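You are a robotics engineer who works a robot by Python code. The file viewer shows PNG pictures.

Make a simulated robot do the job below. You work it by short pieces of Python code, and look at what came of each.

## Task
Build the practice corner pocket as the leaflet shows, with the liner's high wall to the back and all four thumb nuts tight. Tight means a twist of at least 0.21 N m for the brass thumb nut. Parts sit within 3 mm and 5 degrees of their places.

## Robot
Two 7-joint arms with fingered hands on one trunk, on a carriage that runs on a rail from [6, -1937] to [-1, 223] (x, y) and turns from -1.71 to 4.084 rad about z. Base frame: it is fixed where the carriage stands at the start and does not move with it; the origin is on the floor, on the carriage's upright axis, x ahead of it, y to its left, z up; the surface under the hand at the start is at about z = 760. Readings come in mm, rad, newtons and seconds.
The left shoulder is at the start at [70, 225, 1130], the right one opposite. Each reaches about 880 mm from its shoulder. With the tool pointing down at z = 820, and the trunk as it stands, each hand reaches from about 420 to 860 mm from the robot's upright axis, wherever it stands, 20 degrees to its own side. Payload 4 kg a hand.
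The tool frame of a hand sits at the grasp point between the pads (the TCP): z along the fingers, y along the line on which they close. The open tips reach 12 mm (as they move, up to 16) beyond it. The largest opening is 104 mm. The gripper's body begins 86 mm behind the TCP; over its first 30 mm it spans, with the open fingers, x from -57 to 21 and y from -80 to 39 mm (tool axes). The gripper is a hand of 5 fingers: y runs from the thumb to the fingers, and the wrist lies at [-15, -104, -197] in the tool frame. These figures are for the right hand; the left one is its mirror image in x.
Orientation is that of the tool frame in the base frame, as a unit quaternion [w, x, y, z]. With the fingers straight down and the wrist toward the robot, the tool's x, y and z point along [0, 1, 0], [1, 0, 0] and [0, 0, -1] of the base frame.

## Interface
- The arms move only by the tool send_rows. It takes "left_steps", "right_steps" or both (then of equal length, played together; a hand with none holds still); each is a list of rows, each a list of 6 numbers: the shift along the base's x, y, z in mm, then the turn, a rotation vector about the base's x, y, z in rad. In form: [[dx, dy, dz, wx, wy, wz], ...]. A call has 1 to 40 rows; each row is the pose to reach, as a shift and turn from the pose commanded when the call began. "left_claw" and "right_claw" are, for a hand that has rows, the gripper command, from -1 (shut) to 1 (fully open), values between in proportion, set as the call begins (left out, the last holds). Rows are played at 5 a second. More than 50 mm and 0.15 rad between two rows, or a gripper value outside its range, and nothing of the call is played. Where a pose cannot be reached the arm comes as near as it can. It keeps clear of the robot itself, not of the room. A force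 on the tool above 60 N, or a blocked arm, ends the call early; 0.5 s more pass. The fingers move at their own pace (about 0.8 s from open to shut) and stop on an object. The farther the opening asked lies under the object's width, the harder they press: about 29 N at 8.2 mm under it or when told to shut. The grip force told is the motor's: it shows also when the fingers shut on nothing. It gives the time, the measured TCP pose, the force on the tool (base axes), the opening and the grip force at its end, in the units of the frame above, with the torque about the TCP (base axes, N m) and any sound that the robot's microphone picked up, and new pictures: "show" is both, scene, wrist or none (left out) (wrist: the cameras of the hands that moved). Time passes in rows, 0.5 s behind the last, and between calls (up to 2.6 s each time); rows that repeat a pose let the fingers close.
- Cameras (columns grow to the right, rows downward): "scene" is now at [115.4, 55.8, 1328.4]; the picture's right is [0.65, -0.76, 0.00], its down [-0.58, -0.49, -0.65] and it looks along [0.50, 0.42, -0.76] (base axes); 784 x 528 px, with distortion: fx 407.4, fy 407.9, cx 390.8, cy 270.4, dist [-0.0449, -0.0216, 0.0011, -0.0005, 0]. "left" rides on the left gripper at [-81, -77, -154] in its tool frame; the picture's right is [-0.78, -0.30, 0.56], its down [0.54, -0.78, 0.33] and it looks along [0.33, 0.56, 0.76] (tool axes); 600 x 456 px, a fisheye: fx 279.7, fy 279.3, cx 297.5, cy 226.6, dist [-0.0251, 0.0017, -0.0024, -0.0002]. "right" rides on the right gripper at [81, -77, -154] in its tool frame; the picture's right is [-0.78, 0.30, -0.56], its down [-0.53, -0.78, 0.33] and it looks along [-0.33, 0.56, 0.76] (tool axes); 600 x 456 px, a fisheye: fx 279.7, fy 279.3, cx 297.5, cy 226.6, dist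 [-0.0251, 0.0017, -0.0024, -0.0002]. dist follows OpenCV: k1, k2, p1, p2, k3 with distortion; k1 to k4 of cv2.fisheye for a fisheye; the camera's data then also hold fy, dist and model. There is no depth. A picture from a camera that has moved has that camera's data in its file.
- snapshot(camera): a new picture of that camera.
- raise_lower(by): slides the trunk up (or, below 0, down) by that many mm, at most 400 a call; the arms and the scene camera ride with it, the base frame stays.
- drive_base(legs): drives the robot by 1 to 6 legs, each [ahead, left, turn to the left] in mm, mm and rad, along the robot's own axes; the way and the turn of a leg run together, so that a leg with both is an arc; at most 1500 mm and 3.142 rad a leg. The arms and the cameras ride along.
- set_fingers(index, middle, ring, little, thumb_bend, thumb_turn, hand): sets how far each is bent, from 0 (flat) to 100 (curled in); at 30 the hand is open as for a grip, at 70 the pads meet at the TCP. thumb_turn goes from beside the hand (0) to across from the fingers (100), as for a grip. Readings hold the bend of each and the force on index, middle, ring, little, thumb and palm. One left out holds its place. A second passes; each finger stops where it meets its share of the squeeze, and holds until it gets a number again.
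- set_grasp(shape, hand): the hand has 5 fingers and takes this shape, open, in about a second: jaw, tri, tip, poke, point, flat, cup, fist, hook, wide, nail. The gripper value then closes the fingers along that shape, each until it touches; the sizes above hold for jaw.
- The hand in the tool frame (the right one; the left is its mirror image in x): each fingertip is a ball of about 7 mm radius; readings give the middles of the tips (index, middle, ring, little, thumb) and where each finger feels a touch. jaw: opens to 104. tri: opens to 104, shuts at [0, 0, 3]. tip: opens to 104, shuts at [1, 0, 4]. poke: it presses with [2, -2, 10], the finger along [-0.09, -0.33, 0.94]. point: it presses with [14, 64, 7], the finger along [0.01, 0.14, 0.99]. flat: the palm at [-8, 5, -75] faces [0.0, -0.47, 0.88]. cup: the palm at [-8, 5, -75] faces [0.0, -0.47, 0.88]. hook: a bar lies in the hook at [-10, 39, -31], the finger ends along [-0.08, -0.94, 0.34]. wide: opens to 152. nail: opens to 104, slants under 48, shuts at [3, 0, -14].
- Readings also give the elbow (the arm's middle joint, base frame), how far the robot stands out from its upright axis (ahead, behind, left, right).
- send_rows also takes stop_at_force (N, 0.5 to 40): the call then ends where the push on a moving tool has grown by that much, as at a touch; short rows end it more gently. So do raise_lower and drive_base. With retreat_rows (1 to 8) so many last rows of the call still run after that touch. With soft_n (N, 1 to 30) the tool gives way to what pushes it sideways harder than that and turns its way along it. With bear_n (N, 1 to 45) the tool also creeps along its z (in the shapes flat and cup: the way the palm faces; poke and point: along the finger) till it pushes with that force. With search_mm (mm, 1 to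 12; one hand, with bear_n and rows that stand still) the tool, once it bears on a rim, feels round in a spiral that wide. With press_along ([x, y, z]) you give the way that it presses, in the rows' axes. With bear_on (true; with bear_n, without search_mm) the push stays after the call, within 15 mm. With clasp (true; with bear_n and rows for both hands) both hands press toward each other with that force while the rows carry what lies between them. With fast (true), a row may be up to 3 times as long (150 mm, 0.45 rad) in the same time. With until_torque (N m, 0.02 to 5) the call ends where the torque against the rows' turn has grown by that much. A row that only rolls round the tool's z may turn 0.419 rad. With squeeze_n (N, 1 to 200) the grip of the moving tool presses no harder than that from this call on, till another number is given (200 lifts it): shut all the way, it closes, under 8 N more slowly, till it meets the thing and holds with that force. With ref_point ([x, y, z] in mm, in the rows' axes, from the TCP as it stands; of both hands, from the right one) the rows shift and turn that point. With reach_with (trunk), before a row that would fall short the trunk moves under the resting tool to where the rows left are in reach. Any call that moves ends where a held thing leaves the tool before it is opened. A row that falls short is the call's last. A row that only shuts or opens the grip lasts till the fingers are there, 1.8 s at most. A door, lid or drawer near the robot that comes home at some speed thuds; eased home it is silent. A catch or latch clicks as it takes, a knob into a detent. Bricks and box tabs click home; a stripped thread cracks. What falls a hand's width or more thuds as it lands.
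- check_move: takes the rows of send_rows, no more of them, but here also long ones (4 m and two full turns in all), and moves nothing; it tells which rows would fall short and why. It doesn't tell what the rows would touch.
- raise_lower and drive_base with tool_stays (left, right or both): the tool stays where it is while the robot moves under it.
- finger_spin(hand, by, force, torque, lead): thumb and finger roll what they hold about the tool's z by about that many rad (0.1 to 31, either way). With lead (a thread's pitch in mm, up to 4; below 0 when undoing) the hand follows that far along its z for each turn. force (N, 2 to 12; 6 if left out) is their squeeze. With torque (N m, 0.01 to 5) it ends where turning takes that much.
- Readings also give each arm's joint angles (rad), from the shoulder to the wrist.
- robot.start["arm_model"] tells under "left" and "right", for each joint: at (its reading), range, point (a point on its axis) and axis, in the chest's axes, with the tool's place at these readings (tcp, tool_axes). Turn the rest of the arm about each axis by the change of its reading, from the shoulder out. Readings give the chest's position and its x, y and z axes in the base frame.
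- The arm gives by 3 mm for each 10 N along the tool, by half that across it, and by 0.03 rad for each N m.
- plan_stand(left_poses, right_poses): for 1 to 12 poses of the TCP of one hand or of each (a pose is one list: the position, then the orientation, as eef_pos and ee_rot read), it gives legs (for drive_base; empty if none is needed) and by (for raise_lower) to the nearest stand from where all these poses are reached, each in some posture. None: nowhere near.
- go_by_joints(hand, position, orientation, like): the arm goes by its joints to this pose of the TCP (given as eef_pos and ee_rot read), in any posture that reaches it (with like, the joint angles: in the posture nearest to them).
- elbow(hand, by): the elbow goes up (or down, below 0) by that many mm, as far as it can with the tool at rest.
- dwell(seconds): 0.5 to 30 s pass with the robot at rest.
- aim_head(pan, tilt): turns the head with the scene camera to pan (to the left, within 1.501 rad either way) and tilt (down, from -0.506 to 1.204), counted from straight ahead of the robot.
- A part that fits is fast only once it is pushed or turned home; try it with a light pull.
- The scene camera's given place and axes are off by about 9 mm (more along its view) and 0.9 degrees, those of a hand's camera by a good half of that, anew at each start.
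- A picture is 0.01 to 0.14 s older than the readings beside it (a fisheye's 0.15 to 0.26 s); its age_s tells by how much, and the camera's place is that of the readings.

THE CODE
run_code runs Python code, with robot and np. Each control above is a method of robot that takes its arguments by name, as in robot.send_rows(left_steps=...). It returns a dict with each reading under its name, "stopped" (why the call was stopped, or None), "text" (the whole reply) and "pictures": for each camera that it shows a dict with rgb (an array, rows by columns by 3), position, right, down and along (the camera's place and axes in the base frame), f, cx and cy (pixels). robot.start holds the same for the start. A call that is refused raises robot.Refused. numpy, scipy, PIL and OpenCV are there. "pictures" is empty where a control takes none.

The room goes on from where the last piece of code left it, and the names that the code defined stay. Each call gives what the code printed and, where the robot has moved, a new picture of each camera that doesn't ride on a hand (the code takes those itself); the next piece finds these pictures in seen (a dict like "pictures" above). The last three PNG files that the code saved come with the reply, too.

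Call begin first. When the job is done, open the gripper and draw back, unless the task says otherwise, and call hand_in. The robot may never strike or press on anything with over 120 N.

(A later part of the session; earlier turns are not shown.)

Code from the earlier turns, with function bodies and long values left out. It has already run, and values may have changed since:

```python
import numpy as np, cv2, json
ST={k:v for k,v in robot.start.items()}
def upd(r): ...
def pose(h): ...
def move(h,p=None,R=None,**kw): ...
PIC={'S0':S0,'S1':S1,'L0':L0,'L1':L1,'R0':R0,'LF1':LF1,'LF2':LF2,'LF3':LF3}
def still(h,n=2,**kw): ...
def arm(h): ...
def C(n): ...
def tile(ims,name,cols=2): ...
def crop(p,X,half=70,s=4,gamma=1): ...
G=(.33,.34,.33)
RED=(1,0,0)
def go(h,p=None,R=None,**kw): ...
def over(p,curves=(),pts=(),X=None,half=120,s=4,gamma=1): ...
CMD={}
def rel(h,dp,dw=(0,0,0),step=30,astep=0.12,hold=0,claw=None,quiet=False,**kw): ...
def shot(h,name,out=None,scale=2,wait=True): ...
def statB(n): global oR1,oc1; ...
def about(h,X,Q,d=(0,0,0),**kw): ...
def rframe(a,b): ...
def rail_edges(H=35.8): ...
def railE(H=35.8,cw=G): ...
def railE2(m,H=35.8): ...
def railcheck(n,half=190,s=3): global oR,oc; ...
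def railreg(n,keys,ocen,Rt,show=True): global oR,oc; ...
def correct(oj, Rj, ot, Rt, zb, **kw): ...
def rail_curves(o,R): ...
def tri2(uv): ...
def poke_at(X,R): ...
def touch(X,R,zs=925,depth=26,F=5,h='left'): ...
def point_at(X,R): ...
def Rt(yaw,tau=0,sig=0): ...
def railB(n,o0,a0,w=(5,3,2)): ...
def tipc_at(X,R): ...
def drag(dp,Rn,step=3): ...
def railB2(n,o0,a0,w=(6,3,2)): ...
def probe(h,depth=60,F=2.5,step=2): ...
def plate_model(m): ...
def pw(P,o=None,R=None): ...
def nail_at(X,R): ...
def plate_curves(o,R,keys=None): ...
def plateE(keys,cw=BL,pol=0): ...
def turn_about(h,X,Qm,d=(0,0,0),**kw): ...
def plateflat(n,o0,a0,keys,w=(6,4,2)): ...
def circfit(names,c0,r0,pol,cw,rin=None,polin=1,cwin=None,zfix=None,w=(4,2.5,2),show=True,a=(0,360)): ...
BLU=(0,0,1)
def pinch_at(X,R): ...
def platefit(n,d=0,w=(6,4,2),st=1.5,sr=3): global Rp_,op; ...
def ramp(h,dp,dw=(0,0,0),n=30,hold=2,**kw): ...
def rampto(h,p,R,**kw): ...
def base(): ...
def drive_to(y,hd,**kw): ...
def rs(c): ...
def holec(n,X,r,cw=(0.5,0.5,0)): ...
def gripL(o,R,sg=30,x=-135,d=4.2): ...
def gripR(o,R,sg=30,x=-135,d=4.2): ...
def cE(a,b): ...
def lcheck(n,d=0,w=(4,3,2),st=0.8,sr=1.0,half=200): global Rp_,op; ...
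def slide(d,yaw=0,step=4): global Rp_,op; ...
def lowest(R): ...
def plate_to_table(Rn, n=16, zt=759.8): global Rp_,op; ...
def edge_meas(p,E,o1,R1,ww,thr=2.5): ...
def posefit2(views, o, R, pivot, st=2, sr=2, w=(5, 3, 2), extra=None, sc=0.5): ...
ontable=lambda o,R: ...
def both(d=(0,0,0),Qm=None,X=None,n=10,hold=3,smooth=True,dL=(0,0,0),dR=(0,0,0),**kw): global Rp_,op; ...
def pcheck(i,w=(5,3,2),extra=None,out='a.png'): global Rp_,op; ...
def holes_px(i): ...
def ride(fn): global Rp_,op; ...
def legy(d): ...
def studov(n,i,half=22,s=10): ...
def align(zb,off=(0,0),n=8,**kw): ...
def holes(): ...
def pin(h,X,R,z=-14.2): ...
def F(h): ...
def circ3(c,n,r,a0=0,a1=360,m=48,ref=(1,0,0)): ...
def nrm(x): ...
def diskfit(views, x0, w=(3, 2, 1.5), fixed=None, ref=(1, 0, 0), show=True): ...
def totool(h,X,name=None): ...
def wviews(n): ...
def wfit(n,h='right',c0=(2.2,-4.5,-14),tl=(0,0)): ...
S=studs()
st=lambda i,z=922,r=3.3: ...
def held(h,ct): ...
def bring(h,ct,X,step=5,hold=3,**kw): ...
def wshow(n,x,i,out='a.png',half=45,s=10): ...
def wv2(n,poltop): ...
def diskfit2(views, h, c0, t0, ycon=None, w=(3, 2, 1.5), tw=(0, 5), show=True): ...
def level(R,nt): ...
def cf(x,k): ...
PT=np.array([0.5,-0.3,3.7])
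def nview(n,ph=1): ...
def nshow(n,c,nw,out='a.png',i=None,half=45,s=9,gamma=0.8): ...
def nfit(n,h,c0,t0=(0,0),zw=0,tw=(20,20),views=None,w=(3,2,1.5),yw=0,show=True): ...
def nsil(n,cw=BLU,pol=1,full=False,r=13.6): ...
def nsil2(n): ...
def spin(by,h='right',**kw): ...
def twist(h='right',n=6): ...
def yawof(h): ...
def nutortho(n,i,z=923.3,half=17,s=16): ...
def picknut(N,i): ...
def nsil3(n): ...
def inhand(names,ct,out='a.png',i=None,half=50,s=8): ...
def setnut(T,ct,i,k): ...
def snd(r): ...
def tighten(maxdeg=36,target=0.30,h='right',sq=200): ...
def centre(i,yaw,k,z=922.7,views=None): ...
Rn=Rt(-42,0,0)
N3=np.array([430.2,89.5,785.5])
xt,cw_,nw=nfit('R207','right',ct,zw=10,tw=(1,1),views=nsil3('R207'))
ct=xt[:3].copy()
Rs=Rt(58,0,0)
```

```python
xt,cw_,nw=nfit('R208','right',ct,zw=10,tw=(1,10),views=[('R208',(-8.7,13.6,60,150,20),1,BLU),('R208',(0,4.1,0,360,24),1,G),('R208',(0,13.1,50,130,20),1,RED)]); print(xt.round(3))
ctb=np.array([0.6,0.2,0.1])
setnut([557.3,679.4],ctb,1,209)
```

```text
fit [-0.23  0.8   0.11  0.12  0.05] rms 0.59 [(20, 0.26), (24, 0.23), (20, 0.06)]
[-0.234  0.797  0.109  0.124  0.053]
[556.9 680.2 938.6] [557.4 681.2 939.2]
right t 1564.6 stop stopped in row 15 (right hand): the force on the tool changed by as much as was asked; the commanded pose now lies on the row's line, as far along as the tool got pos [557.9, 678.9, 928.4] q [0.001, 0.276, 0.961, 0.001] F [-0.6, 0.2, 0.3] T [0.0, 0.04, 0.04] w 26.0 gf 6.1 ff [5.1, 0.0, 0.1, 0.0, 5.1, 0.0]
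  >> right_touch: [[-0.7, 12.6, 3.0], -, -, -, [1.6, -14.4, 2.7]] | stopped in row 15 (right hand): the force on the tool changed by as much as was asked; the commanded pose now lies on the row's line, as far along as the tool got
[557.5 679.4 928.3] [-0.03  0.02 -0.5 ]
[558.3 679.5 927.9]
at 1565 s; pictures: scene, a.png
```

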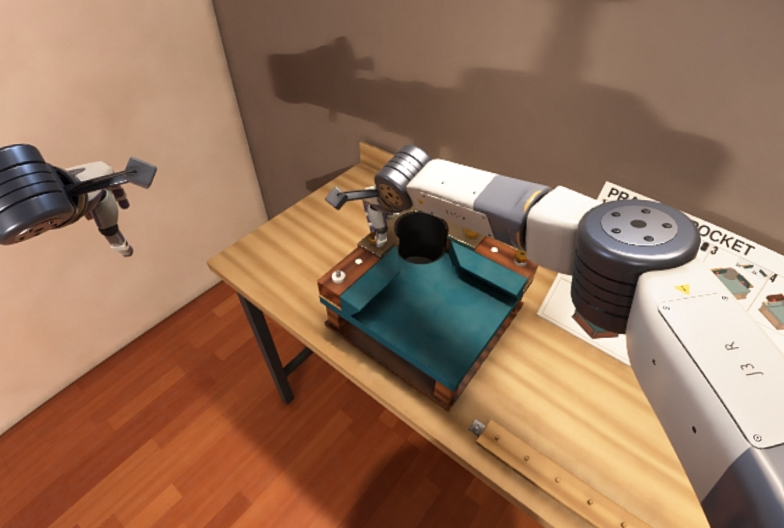

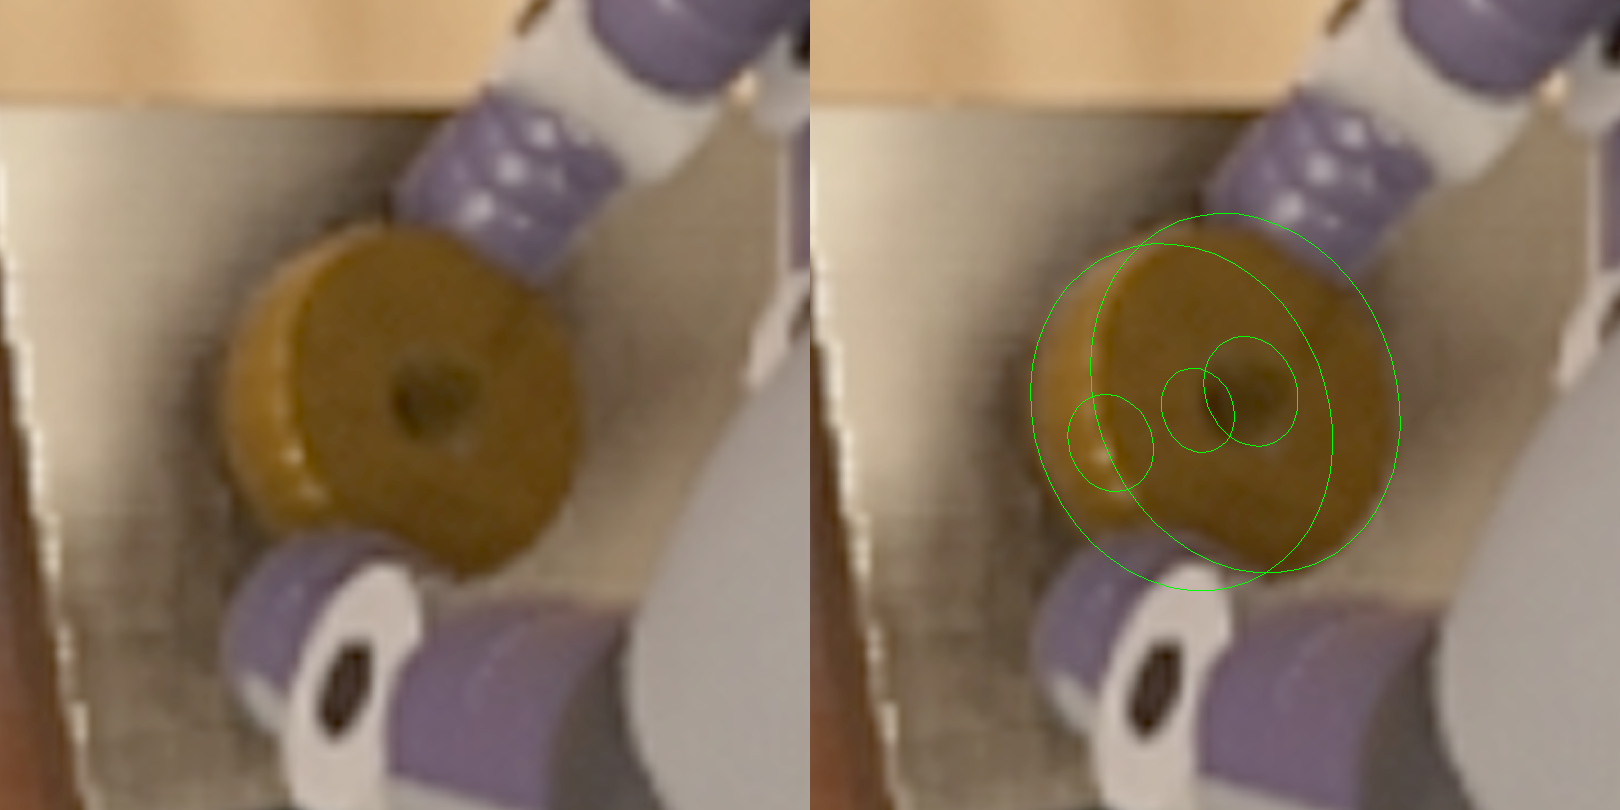

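```python
spin(12.5,force=6,torque=0.1,lead=1.4)
shot('right','R211')
r=spin(13,force=7,torque=0.08,lead=1.3)
shot('right','R212')
tile([crop(C(n),[557.3,679.4,918],half=45,s=6,gamma=0.7) for n in ('R210','R211','R212')],'a.png',3)
```

```text
t 1601.2 [558.  678.8 926. ] w 30.0 F [-0.5, -0.9, -0.2] T [0.04, 0.02, -0.04] | fingers rolled: 12.531 ; strokes: 18 | stop None []
t 1620.8 [558.4 679.8 924. ] w 31.2 F [0.6, 0.1, -0.6] T [0.01, 0.02, 0.0] | fingers rolled: 5.917 ; strokes: 8 ; stopped: the twist at the wrist rose to the torque asked for | stop the twist at the wrist rose to the torque asked for []
at 1621 s; pictures: scene, a.png
```

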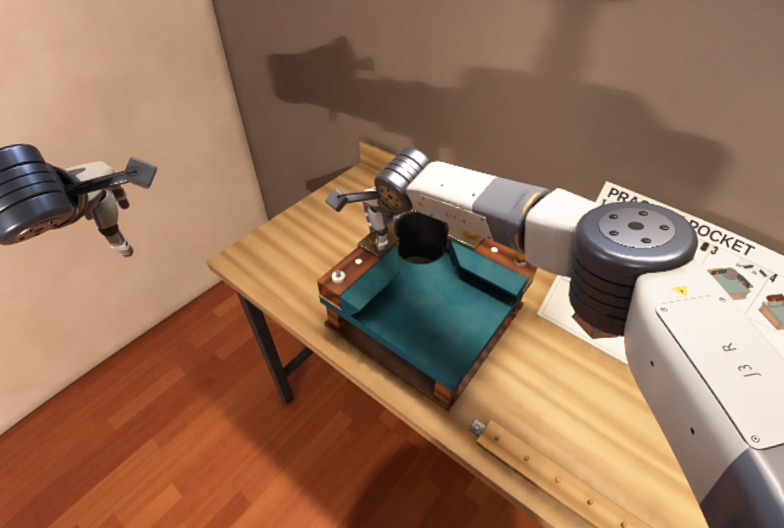

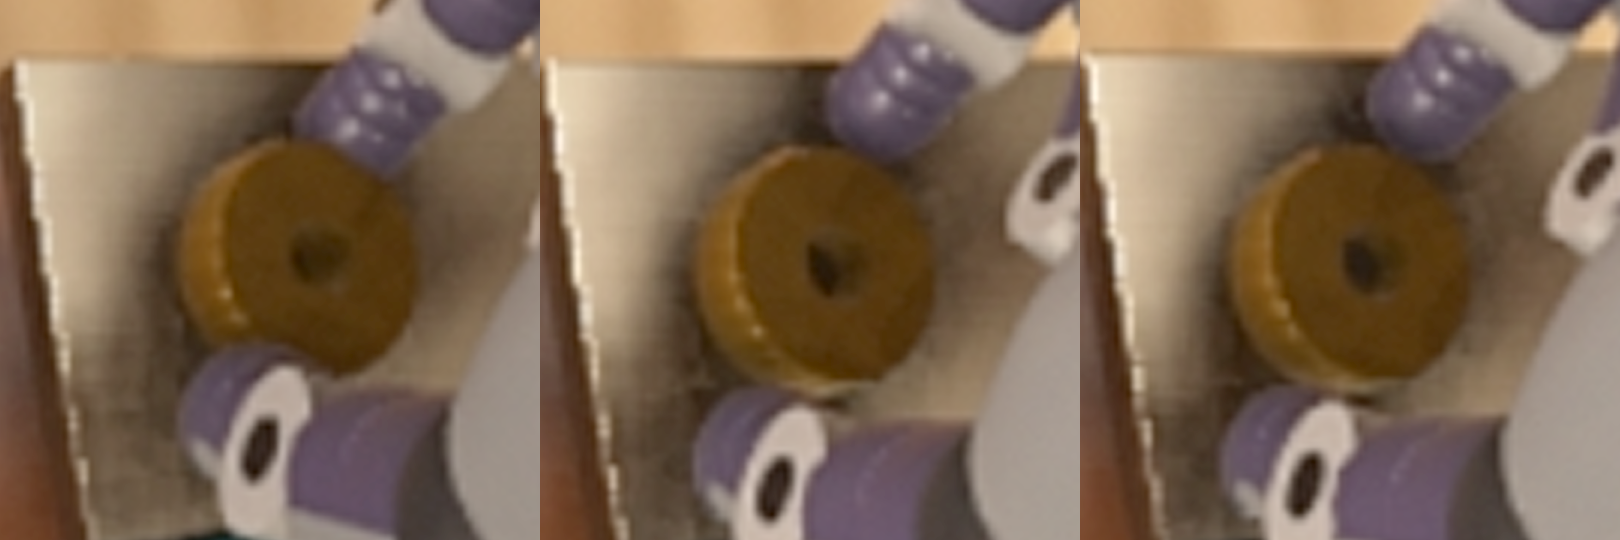

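```python
rel('right',[0,0,0],hold=3,claw=-0.2,quiet=True)
centre(1,65,213)
hist=tighten(28,target=0.28); arm('right')
```

```text
elbow [444.2, 272.2, 1191.6] q [1.422, -0.014, -1.731, 0.759, -1.77, 0.73, -2.786] chest [-0.1, 214.9, 1243.2]
nut in tool [-0.04  1.27 -0.54] [558.1 679.7 923.3] [0.4, -0.7, 0.4]
nut in tool [ 0.86 -0.51 -1.48] [557.  678.9 923.3] [0.3, -0.4, -0.4]
nut in tool [ 0.65 -0.19  0.24] [556.8 679.7 923.3] [0.5, -0.3, 0.6]
grip [-0.005  0.005 -0.07 ] [ 0.4 -2.   0. ] [26.0, 0.1, 0.1, 0.0, 27.6, 0.0] [0.5, 13.2, 4.3] [0.1, -12.5, 3.3] 64.9 [557.6 678.6 923.4]
61.8 [-0.007 -0.01   0.007] [-0.1 -0.9  0.1] 26.7 28.1 [1.3, 13.0, 4.0] [-0.2, -13.1, 3.6] tips [0.2, 15.8, 3.6] [-0.2, -18.2, 3.1] []
58.3 [0.    0.013 0.08 ] [ 0.2 -3.   0.1] 26.6 28.1 [1.1, 13.6, 4.9] [0.5, -12.6, 3.0] tips [0.2, 15.8, 3.6] [0.2, -17.2, 2.3] []
55.2 [-0.017 -0.01   0.09 ] [ 0.7 -2.7  0. ] 27.5 29.1 [0.3, 13.2, 3.7] [1.8, -12.4, 3.3] tips [0.0, 16.4, 3.5] [3.0, -18.1, 3.4] []
51.5 [-0.02  -0.007  0.057] [-0.5 -6.   0.1] 25.4 30.0 [-0.1, 13.5, 3.2] [0.9, -13.6, 2.9] tips [0.0, 16.4, 3.5] [1.2, -17.6, 2.8] []
48.3 [-0.003 -0.003  0.043] [-1.2 -4.  -0.1] 26.0 29.8 [-0.8, 13.4, 3.5] [-0.4, -13.2, 1.6] tips [0.5, 15.9, 3.8] [-0.4, -18.6, 2.9] []
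44.8 [-0.003 -0.02   0.047] [-1.2 -2.9  0.1] 27.1 30.2 [-0.4, 13.0, 4.1] [0.6, -12.4, 2.0] tips [0.5, 15.9, 3.8] [0.1, -16.8, 2.5] []
41.2 [ 0.013 -0.013  0.07 ] [-3.  -5.  -0.2] 26.0 31.1 [-0.2, 13.8, 3.7] [-0.2, -13.2, 3.1] tips [0.3, 16.1, 4.1] [-0.7, -18.0, 2.6] []
37.9 [ 0.01  -0.027  0.06 ] [-1.6 -4.1  0. ] 25.1 28.6 [0.1, 12.9, 3.2] [-0.3, -12.4, 2.0] tips [-0.2, 16.5, 4.1] [0.1, -17.0, 3.1] []
34.5 [-0.003 -0.023  0.057] [-0.8 -3.6  0.2] 25.6 28.2 [-0.3, 13.6, 4.1] [0.3, -13.4, 1.3] tips [0.5, 16.9, 4.3] [0.1, -17.1, 2.5] []
  elbow [423.3, 300.4, 1184.8] q [1.396, -0.108, -1.696, 0.745, -2.18, 0.995, -2.059] chest [-1.7, 215.7, 1245.4]
at 1653 s; pictures: scene, a.png
```

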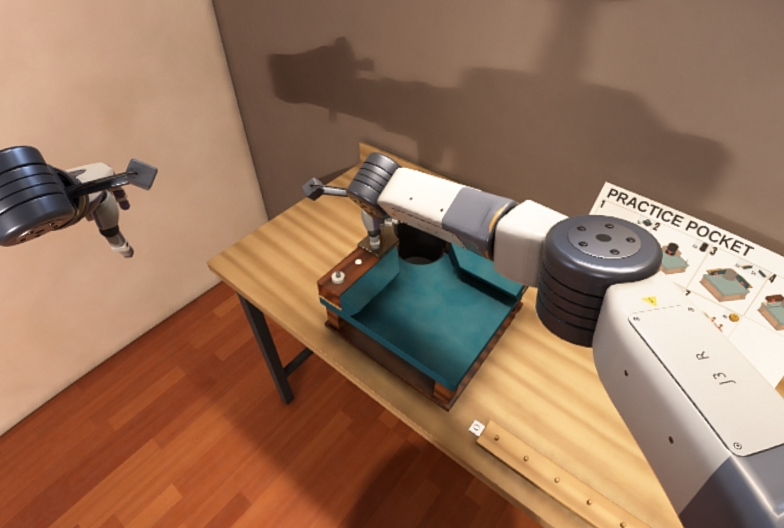

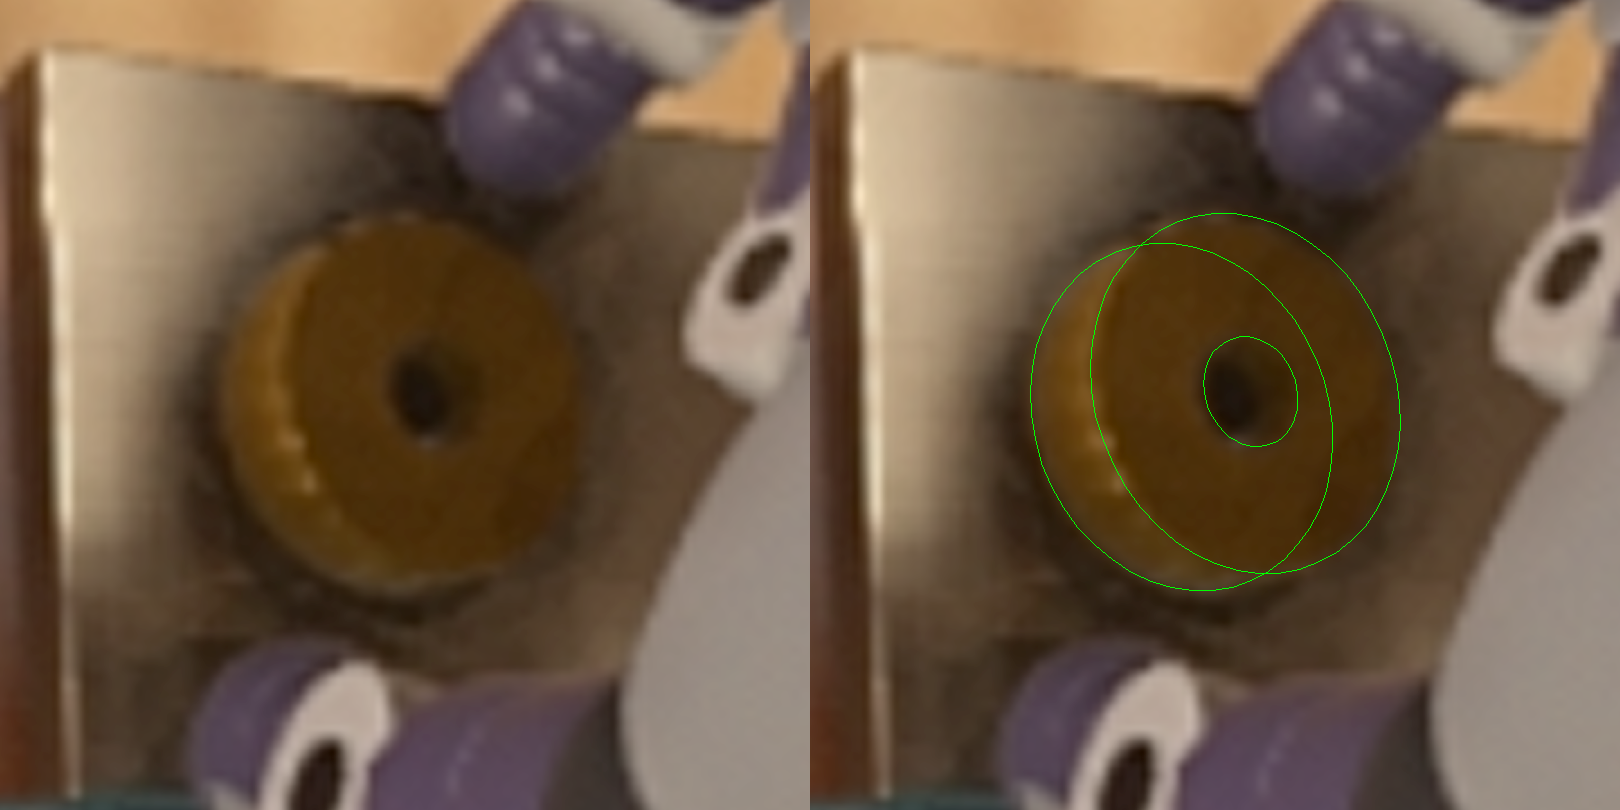

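```python
rel('right',[0,0,0],hold=4,claw=-0.2,quiet=True)
centre(1,58,214,z=923.4)
r=spin(8,force=8,torque=0.12,lead=1.3)
shot('right','R215')
tile([crop(C(n),[557.3,679.4,918],half=45,s=6,gamma=0.7) for n in ('R212','R214','R215')],'a.png',3)
```

```text
elbow [439.7, 273.3, 1181.6] q [1.381, -0.026, -1.634, 0.773, -1.99, 0.81, -2.592] chest [-1.3, 214.8, 1244.9]
nut in tool [-0.28 -0.67 -0.46] [556.6 679.1 923.3] [-0.1, 0.7, 0.1]
t 1672.6 [557.6 680.5 921.6] w 17.0 F [-0.1, 1.2, 8.3] T [0.4, -0.04, 0.1] | fingers rolled: 1.693 ; strokes: 3 ; stopped: the arm has no room for the strokes | stop the arm has no room for the strokes []
at 1673 s; pictures: scene, a.png
```

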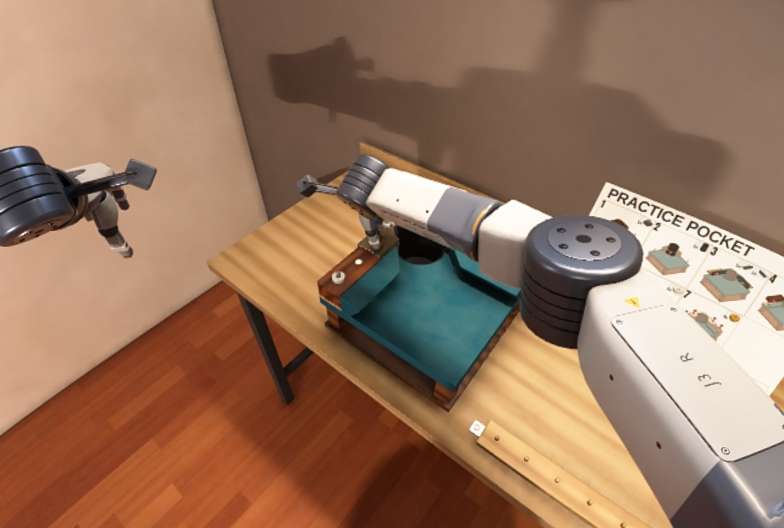

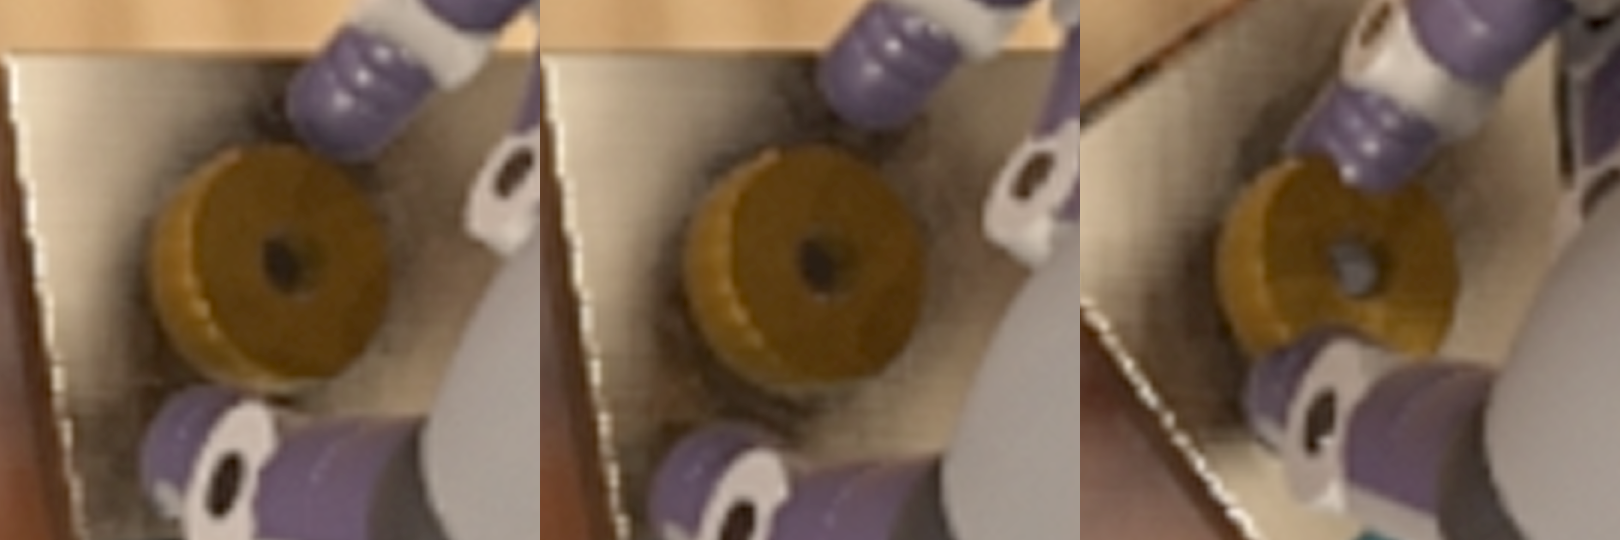

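```python
print(yawof('right'),ST['right_touch'],ST['right_finger forces'],ST['right_ft_torque']); arm('right')
CMD['right']=pose('right')
rel('right',[0,0,2],hold=4,claw=-0.15)
rel('right',[0,0,30],step=8,hold=0)
go('right',[545,660,965],Rt(55,0,0),step=20,hold=1)
r=upd(robot.drive_base(legs=[[0,0,0.22]],tool_stays='right')); CMD['left']=pose('left'); CMD['right']=pose('right')
print(r['stopped'],base(),pose('right')[0],pose('left')[0]); arm('right')
```

```text
27.8 [[1.4, 11.0, 2.9], None, None, None, [-4.8, -14.1, 1.8]] [27.5, 0.0, 0.1, 0.0, 27.3, 0.0] [0.04, -0.03, -0.01]
  elbow [411.8, 309.0, 1188.1] q [1.398, -0.161, -1.721, 0.682, -2.194, 1.044, -1.953] chest [-1.3, 215.4, 1244.9]
right t 1674.7 stop None pos [555.8, 680.1, 923.4] q [0.0, 0.516, 0.856, 0.0] F [-1.1, 0.9, 0.0] T [0.04, 0.02, 0.02] w 45.3 gf 0.1 ff [0.1, 0.0, 0.0, 0.0, 0.0, 0.0]
right t 1676.0 stop None pos [555.7, 681.2, 953.9] q [0.0, 0.516, 0.856, 0.0] F [0.5, -0.4, 0.1] T [0.04, 0.0, 0.01] w 45.3 gf 0.1 ff [0.0, 0.0, 0.0, 0.1, 0.0, 0.0]
right t 1677.3 stop None pos [545.1, 661.4, 966.4] q [0.003, 0.299, 0.954, 0.002] F [-0.1, -0.2, -0.4] T [0.0, -0.01, -0.01] w 45.3 gf 0.2 ff [0.0, 0.0, 0.0, 0.0, 0.0, 0.0]
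  elbow [466.7, 250.8, 1202.8] q [1.442, 0.077, -1.627, 1.019, -2.079, 0.927, -2.398] chest [-1.4, 214.5, 1249.0]
None [ -0.4   214.2     0.809] [544.8 661.7 966. ] [  68.9  882.5 1093.2]
  elbow [522.8, 250.5, 1210.3] q [1.456, 0.443, -1.648, 1.326, -2.152, 0.977, -2.21] chest [-1.0, 214.9, 1249.0]
at 1680 s; pictures: scene
```

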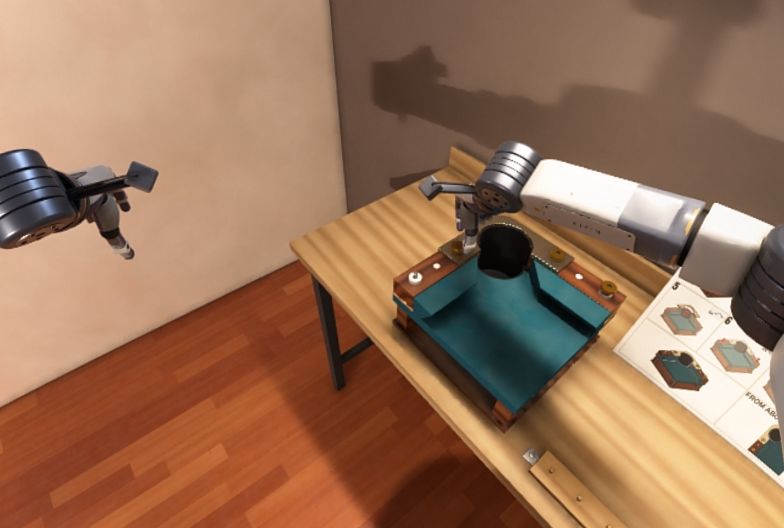

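```python
go('right',[557.3,679.4,940],Rt(68,0,0),step=12,hold=2)
shot('right','R216'); xt,cw_,nw=nfit('R216','right',totool('right',[557.3,679.4,923.3],'R216'),zw=10,tw=(100,100),views=nsil3('R216')); print(cw_)
assert np.linalg.norm(cw_[:2]-[557.3,679.4])<3
centre(1,68,217)
hist=tighten(45,target=0.30); arm('right')
```

```text
right t 1681.0 stop None pos [556.5, 679.2, 941.5] q [-0.001, 0.19, 0.982, -0.001] F [0.0, -0.3, -0.2] T [-0.01, 0.02, -0.03] w 45.3 gf 0.1 ff [0.0, 0.0, 0.1, 0.0, 0.1, 0.1]
  elbow [512.4, 262.7, 1198.4] q [1.41, 0.398, -1.635, 1.143, -1.967, 0.812, -2.613] chest [-1.0, 215.0, 1249.0]
fit [-0.87  0.56 17.97 -0.    0.  ] rms 0.58 [(20, 0.31), (12, 1.09), (21, 0.05)]
[557.752 679.027 923.295]
  elbow [508.9, 264.7, 1189.2] q [1.386, 0.389, -1.642, 1.124, -1.983, 0.784, -2.611] chest [-1.0, 214.9, 1249.0]
nut in tool [ 0.29 -0.43 -2.03] [556.5 679.2 923.3] [0.6, 0.1, -0.3]
nut in tool [ 0.94 -0.85 -0.  ] [557.  678.9 923.3] [-0.9, -0.3, -0.6]
grip [ 0.01  -0.025 -0.08 ] [ 6.8 -3.2  0.4] [24.4, 0.0, 0.0, 0.1, 24.4, 0.1] [2.5, 11.0, 3.1] [0.6, -11.7, 2.2] 67.5 [563.4 676.1 923.4]
64.3 [ 0.013 -0.057  0.003] [ 7.4 -4.5  1.1] 24.1 25.0 [1.8, 11.0, 3.5] [1.0, -12.1, 2.2] tips [0.0, 13.8, 2.6] [-1.2, -16.3, 1.4] []
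61.0 [ 0.02  -0.02   0.063] [ 8.  -4.9 -0. ] 22.9 24.8 [2.8, 10.9, 3.4] [1.2, -11.8, 2.0] tips [0.0, 13.8, 2.6] [-1.2, -16.3, 1.4] []
57.5 [ 0.01  -0.017  0.103] [ 8.7 -5.3  0.2] 22.4 24.7 [2.2, 11.2, 3.0] [2.8, -10.7, 2.9] tips [0.5, 14.1, 3.5] [0.1, -14.4, 1.5] []
54.4 [ 0.01  -0.043  0.153] [ 9.6 -6.4  0.1] 23.6 26.7 [1.0, 10.7, 2.9] [2.4, -10.7, 2.0] tips [0.5, 14.1, 3.5] [0.1, -14.4, 1.5] []
52.2 [ 0.027 -0.03   0.183] [ 9.5 -6.2  0.5] 24.1 27.2 [1.5, 10.8, 3.4] [1.6, -11.5, 1.8] tips [0.5, 14.1, 3.5] [-0.5, -13.8, 2.5] []
SLIP None [25.8, 0.1, 0.0, 0.1, 0.0, 0.0]
right t 1706.0 stop None pos [577.1, 670.8, 922.7] q [0.007, 0.349, 0.937, -0.002] F [-0.4, 0.0, 0.5] T [0.02, 0.03, -0.02] w 46.5 gf 0.2 ff [0.1, 0.0, 0.0, 0.0, 0.0, 0.0]
  elbow [505.4, 272.0, 1191.0] q [1.395, 0.368, -1.67, 1.141, -2.201, 0.932, -2.164] chest [-0.5, 214.5, 1250.1]
at 1706 s; pictures: scene, a.png
```

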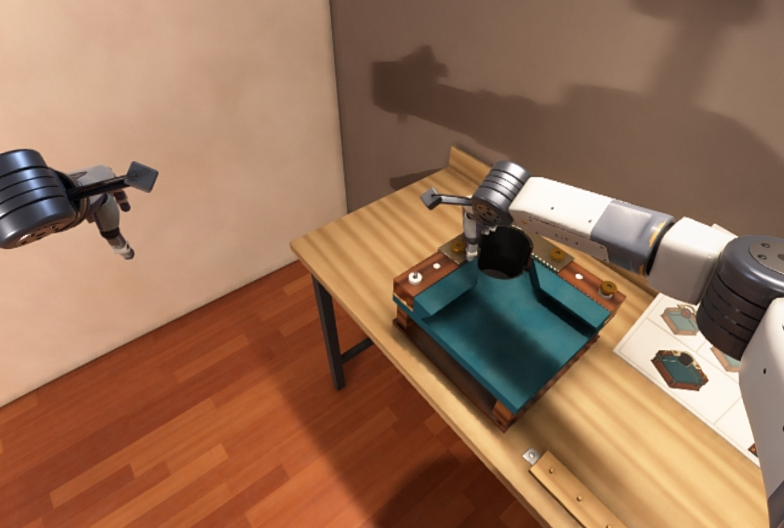

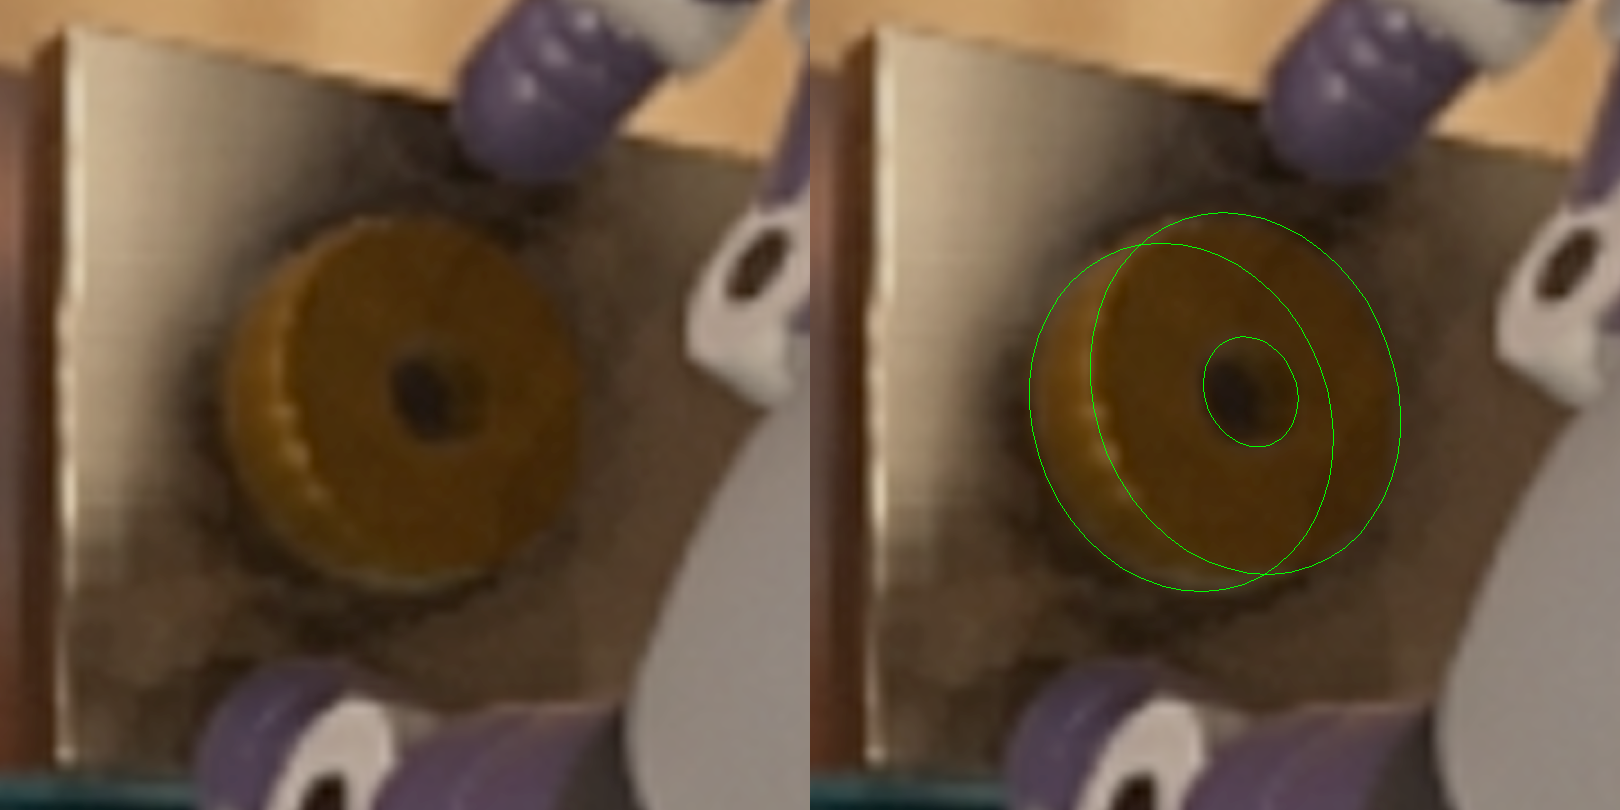

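```python
CMD['right']=pose('right')
rel('right',[0,0,30],step=8,hold=0)
go('right',[557.3,679.4,965],Rt(68,0,0),step=12,hold=1,quiet=True)
upd(robot.set_grasp(shape='tri',hand='right'))
for c in (-0.1,-0.5,-0.1):
    still('right',4,right_claw=c,squeeze_n=15); print(c,ST['right_fingertips'],ST['right_grip_width'])
go('right',[557.3,679.4,940],Rt(68,0,0),step=12,hold=2)
shot('right','R218'); xt,cw_,nw=nfit('R218','right',totool('right',[557.3,679.4,923.3],'R218'),zw=10,tw=(100,100),views=nsil3('R218')); print(cw_)
nshow('R218',cw_,nw,half=66,s=6)
```

```text
right t 1707.5 stop None pos [556.8, 677.7, 953.0] q [0.002, 0.34, 0.94, 0.0] F [0.4, 0.9, 0.5] T [-0.01, -0.02, -0.01] w 46.5 gf 0.0 ff [0.1, 0.0, 0.1, 0.0, 0.1, 0.0]
  elbow [513.3, 259.6, 1206.2] q [1.443, 0.407, -1.616, 1.164, -1.95, 0.852, -2.616] chest [-0.5, 214.5, 1250.1]
-0.1 [[8.2, 30.1, 3.6], [-8.8, 30.6, 4.2], [-24.9, -7.0, -55.0], [-35.5, -7.3, -61.8], [-0.2, -30.5, 3.0]] 45.9
-0.5 [[8.2, 20.6, 4.0], [-9.3, 20.1, 3.4], [-24.9, -7.0, -55.0], [-35.5, -7.3, -61.8], [0.2, -21.2, 2.6]] 25.6
-0.1 [[8.5, 30.0, 4.1], [-9.4, 29.7, 3.6], [-24.9, -7.0, -55.0], [-35.5, -7.3, -61.8], [-0.7, -30.6, 3.3]] 45.1
right t 1716.2 stop None pos [556.4, 680.2, 940.1] q [-0.001, 0.191, 0.982, 0.0] F [0.4, 0.4, -0.1] T [0.0, 0.02, 0.0] w 45.1 gf 0.1 ff [0.0, 0.1, 0.1, 0.0, 0.0, 0.0]
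  elbow [511.2, 261.4, 1194.6] q [1.405, 0.394, -1.63, 1.143, -1.977, 0.813, -2.604] chest [-0.5, 214.7, 1250.1]
fit [-1.51 -0.91 16.55 -0.    0.  ] rms 0.59 [(19, 0.11), (8, 1.13), (24, 0.24)]
[557.816 678.514 923.296]
at 1717 s; pictures: scene, a.png
```

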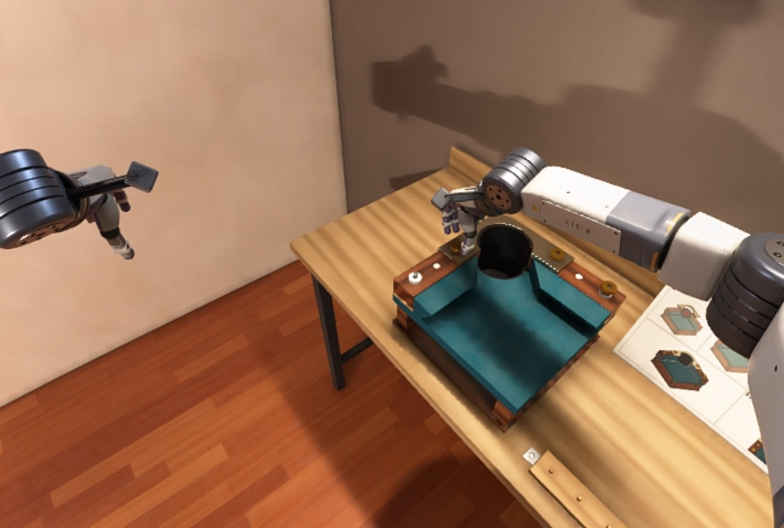

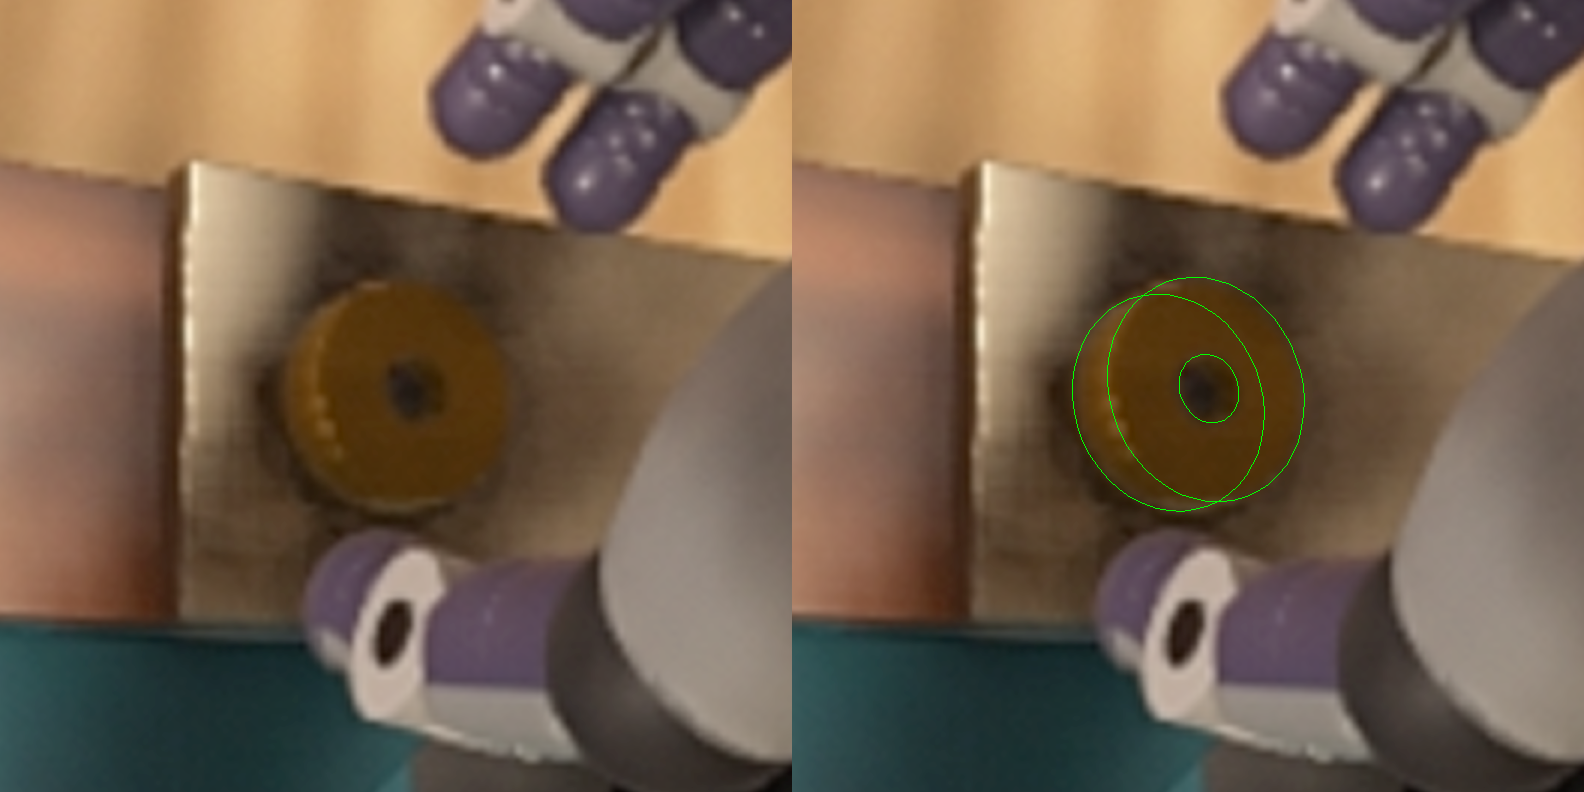

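```python
def centre(i,yaw,k,z=922.8,views=None,tg=(-0.3,0.7)):
    Rr=Rt(yaw,0,0); X=np.array([S[i][0],S[i][1],z])-Rr@np.array([tg[0],tg[1],0])
    go('right',X+[0,0,2],Rr,step=4,astep=0.08,hold=1,quiet=True); move('right',X,Rr,step=2,hold=2,quiet=True)
    for it in range(3):
        n='R%d'%k; shot('right',n)
        xt,cw_,nw=nfit(n,'right',totool('right',[S[i][0],S[i][1],923.3],n),zw=10,tw=(100,100),views=(views or nsil3)(n),show=False); print('nut in tool',xt[:3].round(2),cw_.round(1),ST['right_force'])
        e=xt[:3]-[tg[0],tg[1],z-923.3]
        if np.linalg.norm(e[:2])<0.9 and abs(e[2])<0.7: break
        if it<2: rel('right',PIC[n]['tcp'][1]@e*0.7,step=2,hold=2,quiet=True)
    nshow(n,cw_,nw)
def tighten(maxdeg=36,target=0.30,h='right',sq=200):
    rel(h,[0,0,0],hold=6,claw=-1,squeeze_n=10,quiet=True); print('soft',ST[h+'_finger forces'],F(h),ST[h+'_ft_torque'])
    r=rel(h,[0,0,0],hold=4,claw=-1,squeeze_n=sq,quiet=True); y0=yawof(h)
    T,Fm=twist(n=2); print('grip',T.round(3),Fm.round(1),ST[h+'_finger forces'],ST[h+'_touch'],y0,pose(h)[0]); hist=[]
    while y0-yawof(h)<maxdeg:
        if np.linalg.norm(Fm[:2])>7: print('side force',Fm); break
        a=0.06 if T[2]<0.2 else 0.035
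        ck=robot.check_move(**{h+'_steps':[[0,0,0,0,0,-a]]})
        if 'every row' not in ck['text']: print(ck['text']); break
        r=rel(h,[0,0,0],[0,0,-a],astep=0.02,hold=1,quiet=True)
        ff=ST[h+'_finger forces']
        if r['stopped'] or min(ff[0]+ff[1],ff[4])<5:
            print('SLIP',r['stopped'],ff); CMD[h]=pose(h); rel(h,[0,0,0],hold=4,claw=-0.1); break
        T,Fm=twist(n=3); hist.append(T[2]); tp=ST[h+'_fingertips']
        print(yawof(h),T.round(3),Fm.round(1),ff[0],ff[1],ff[4],'tips',tp[0],tp[1],tp[4],snd(r))
        if len(hist)>=2 and min(hist[-2:])>target: break
    return hist
centre(1,68,219)
hist=tighten(45,target=0.31); arm('right')
```

```text
elbow [509.8, 262.3, 1187.7] q [1.382, 0.389, -1.637, 1.127, -1.991, 0.787, -2.601] chest [-0.4, 214.7, 1250.1]
nut in tool [-1.04 -0.5  -0.7 ] [556.6 678.2 923.3] [-0.4, 0.6, 0.1]
nut in tool [-1.12  0.7  -0.07] [557.9 678.6 923.3] [0.1, -1.1, -0.9]
soft [4.2, 3.1, 0.1, 0.1, 8.9, 0.1] [-0.5  -1.01  0.26] [-0.04, 0.06, 0.01]
grip [-0.045  0.01   0.085] [-1.8 -2.8 -0.2] [14.2, 10.8, 0.1, 0.1, 27.2, 0.1] [[7.4, 12.6, 2.9], [-7.9, 11.8, 2.7], None, None, [-0.2, -11.7, 3.0]] 68.1 [555.1 677.9 921.9]
65.2 [0.02  0.01  0.167] [-1.8 -2.5 -0.2] 13.6 10.2 26.7 tips [7.8, 17.3, 4.1] [-11.1, 15.2, 3.1] [-1.9, -16.5, 2.9] []
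61.9 [-0.007  0.007  0.213] [-1.2 -2.7  1. ] 14.5 11.9 28.4 tips [7.6, 17.1, 3.9] [-11.1, 15.2, 3.1] [-1.9, -16.4, 3.2] []
59.3 [-0.02  -0.007 -0.057] [-3.9  2.1  0.1] 13.8 12.8 23.7 tips [9.8, 13.1, 3.4] [-9.4, 16.4, 3.3] [5.8, -13.8, 1.7] []
56.8 [ 0.057  0.007 -0.033] [-12.5   5.2  -0.2] 10.3 18.9 26.9 tips [6.7, -0.3, -2.3] [-4.8, 17.8, 3.1] [-3.5, -12.2, 2.2] []
side force [-12.49   5.16  -0.17]
  elbow [504.1, 270.9, 1186.4] q [1.386, 0.365, -1.656, 1.173, -2.152, 0.874, -2.272] chest [-2.3, 217.6, 1248.6]
at 1736 s; pictures: scene, a.png
```

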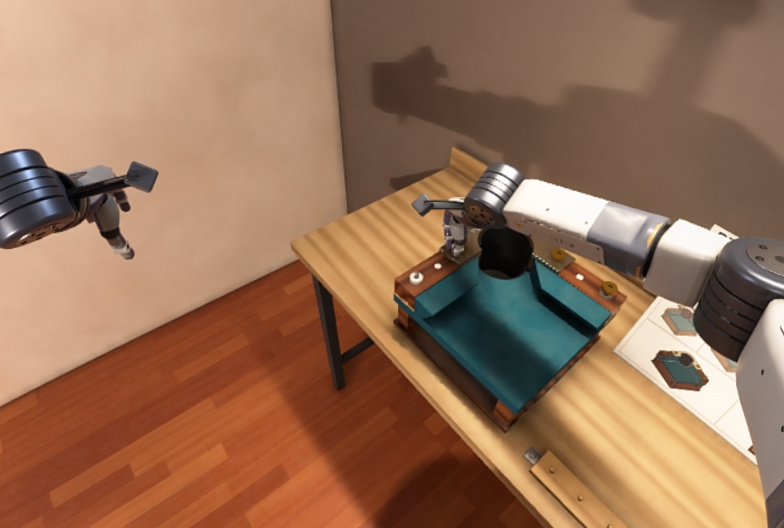

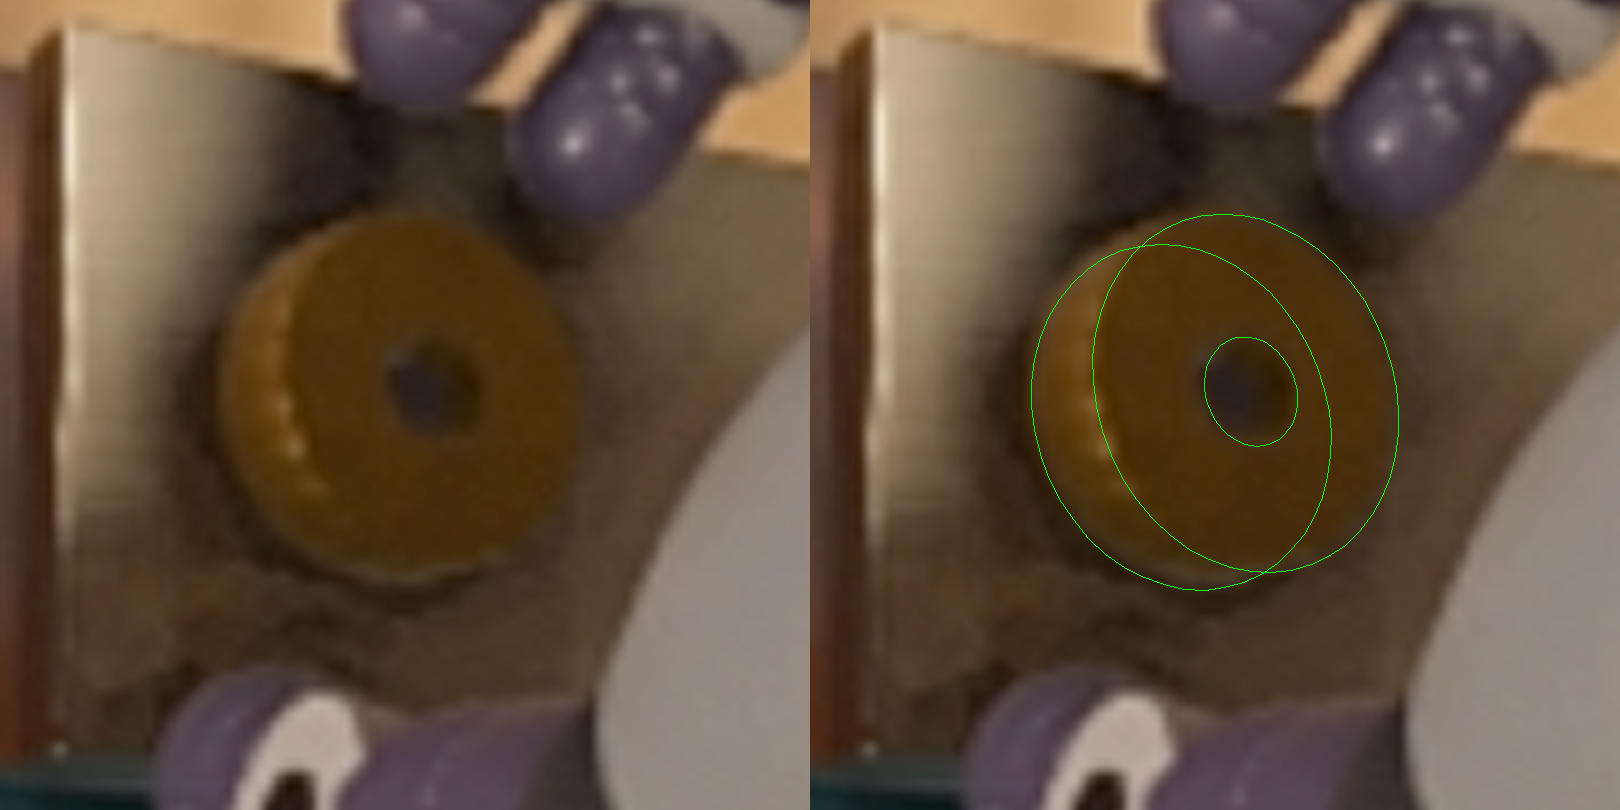

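```python
CMD['right']=pose('right')
rel('right',[0,0,0],hold=4,claw=-0.1)
CMD['right']=pose('right')
rel('right',[0,0,30],step=8,hold=0,quiet=True)
go('right',[557.3,679.4,965],Rt(66,0,0),step=12,hold=1,quiet=True)
upd(robot.set_grasp(shape='tip',hand='right')); still('right',4,right_claw=-0.2,squeeze_n=10); print(ST['right_fingertips'],ST['right_grip_width'])
go('right',[557.3,679.4,938],Rt(66,0,0),step=12,hold=1,quiet=True)
def nsil4(n): return [(n,(-0.3,13.5,200,350,24),1,BLU),(n,(0,13.0,30,170,24),1,RED),(n,(0,4.1,0,360,24),1,RED)]
centre(1,66,220,tg=(0.4,0.0))
for v in (nsil,nsil3,nsil4): nfit('R220','right',totool('right',[557.3,679.4,923.3],'R220'),zw=10,tw=(100,100),views=v('R220'))
print(ST['right_fingertips'])
```

```text
right t 1738.5 stop None pos [545.2, 682.1, 922.8] q [-0.006, 0.285, 0.958, 0.003] F [-0.2, 0.2, -0.6] T [-0.01, 0.0, 0.01] w 48.0 gf 0.1 ff [0.1, 0.1, 0.0, 0.0, 0.1, 0.1]
  elbow [515.6, 262.9, 1210.0] q [1.449, 0.408, -1.621, 1.18, -1.986, 0.871, -2.559] chest [-0.5, 215.1, 1249.1]
[[-0.6, 28.1, 3.6], [-8.7, -2.8, -48.6], [-24.5, -6.6, -54.3], [-37.6, -7.9, -61.3], [-0.1, -29.2, 2.0]] 41.6
  elbow [510.2, 262.6, 1195.1] q [1.407, 0.393, -1.635, 1.152, -2.016, 0.829, -2.545] chest [-0.5, 215.2, 1249.1]
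  elbow [508.0, 261.0, 1188.7] q [1.386, 0.386, -1.642, 1.131, -2.026, 0.805, -2.548] chest [-0.5, 215.3, 1249.1]
nut in tool [-0.78 -0.11 -0.49] [557.3 678.6 923.3] [-0.2, -0.5, -0.2]
nut in tool [ 0.79 -0.87 -1.05] [557.5 678.7 923.3] [0.6, 0.5, 0.3]
nut in tool [ 0.68 -0.51 -1.04] [557.8 679.  923.3] [-1.1, 0.4, -0.9]
fit [ 0.35  0.25 -1.05 -0.    0.  ] rms 0.53 [(19, 0.72), (18, 0.33)]
fit [ 0.67 -0.44 -1.04  0.    0.  ] rms 0.65 [(19, 0.45), (15, 1.0), (20, 0.16)]
fit [ 1.05 -0.78 -1.05  0.   -0.  ] rms 0.47 [(22, 0.01), (21, -0.15), (21, 0.01)]
[[-0.6, 28.1, 3.6], [-9.5, -3.3, -48.2], [-24.5, -6.6, -54.3], [-37.6, -7.9, -61.3], [-0.1, -29.2, 2.0]]
at 1749 s; pictures: scene, a.png
```

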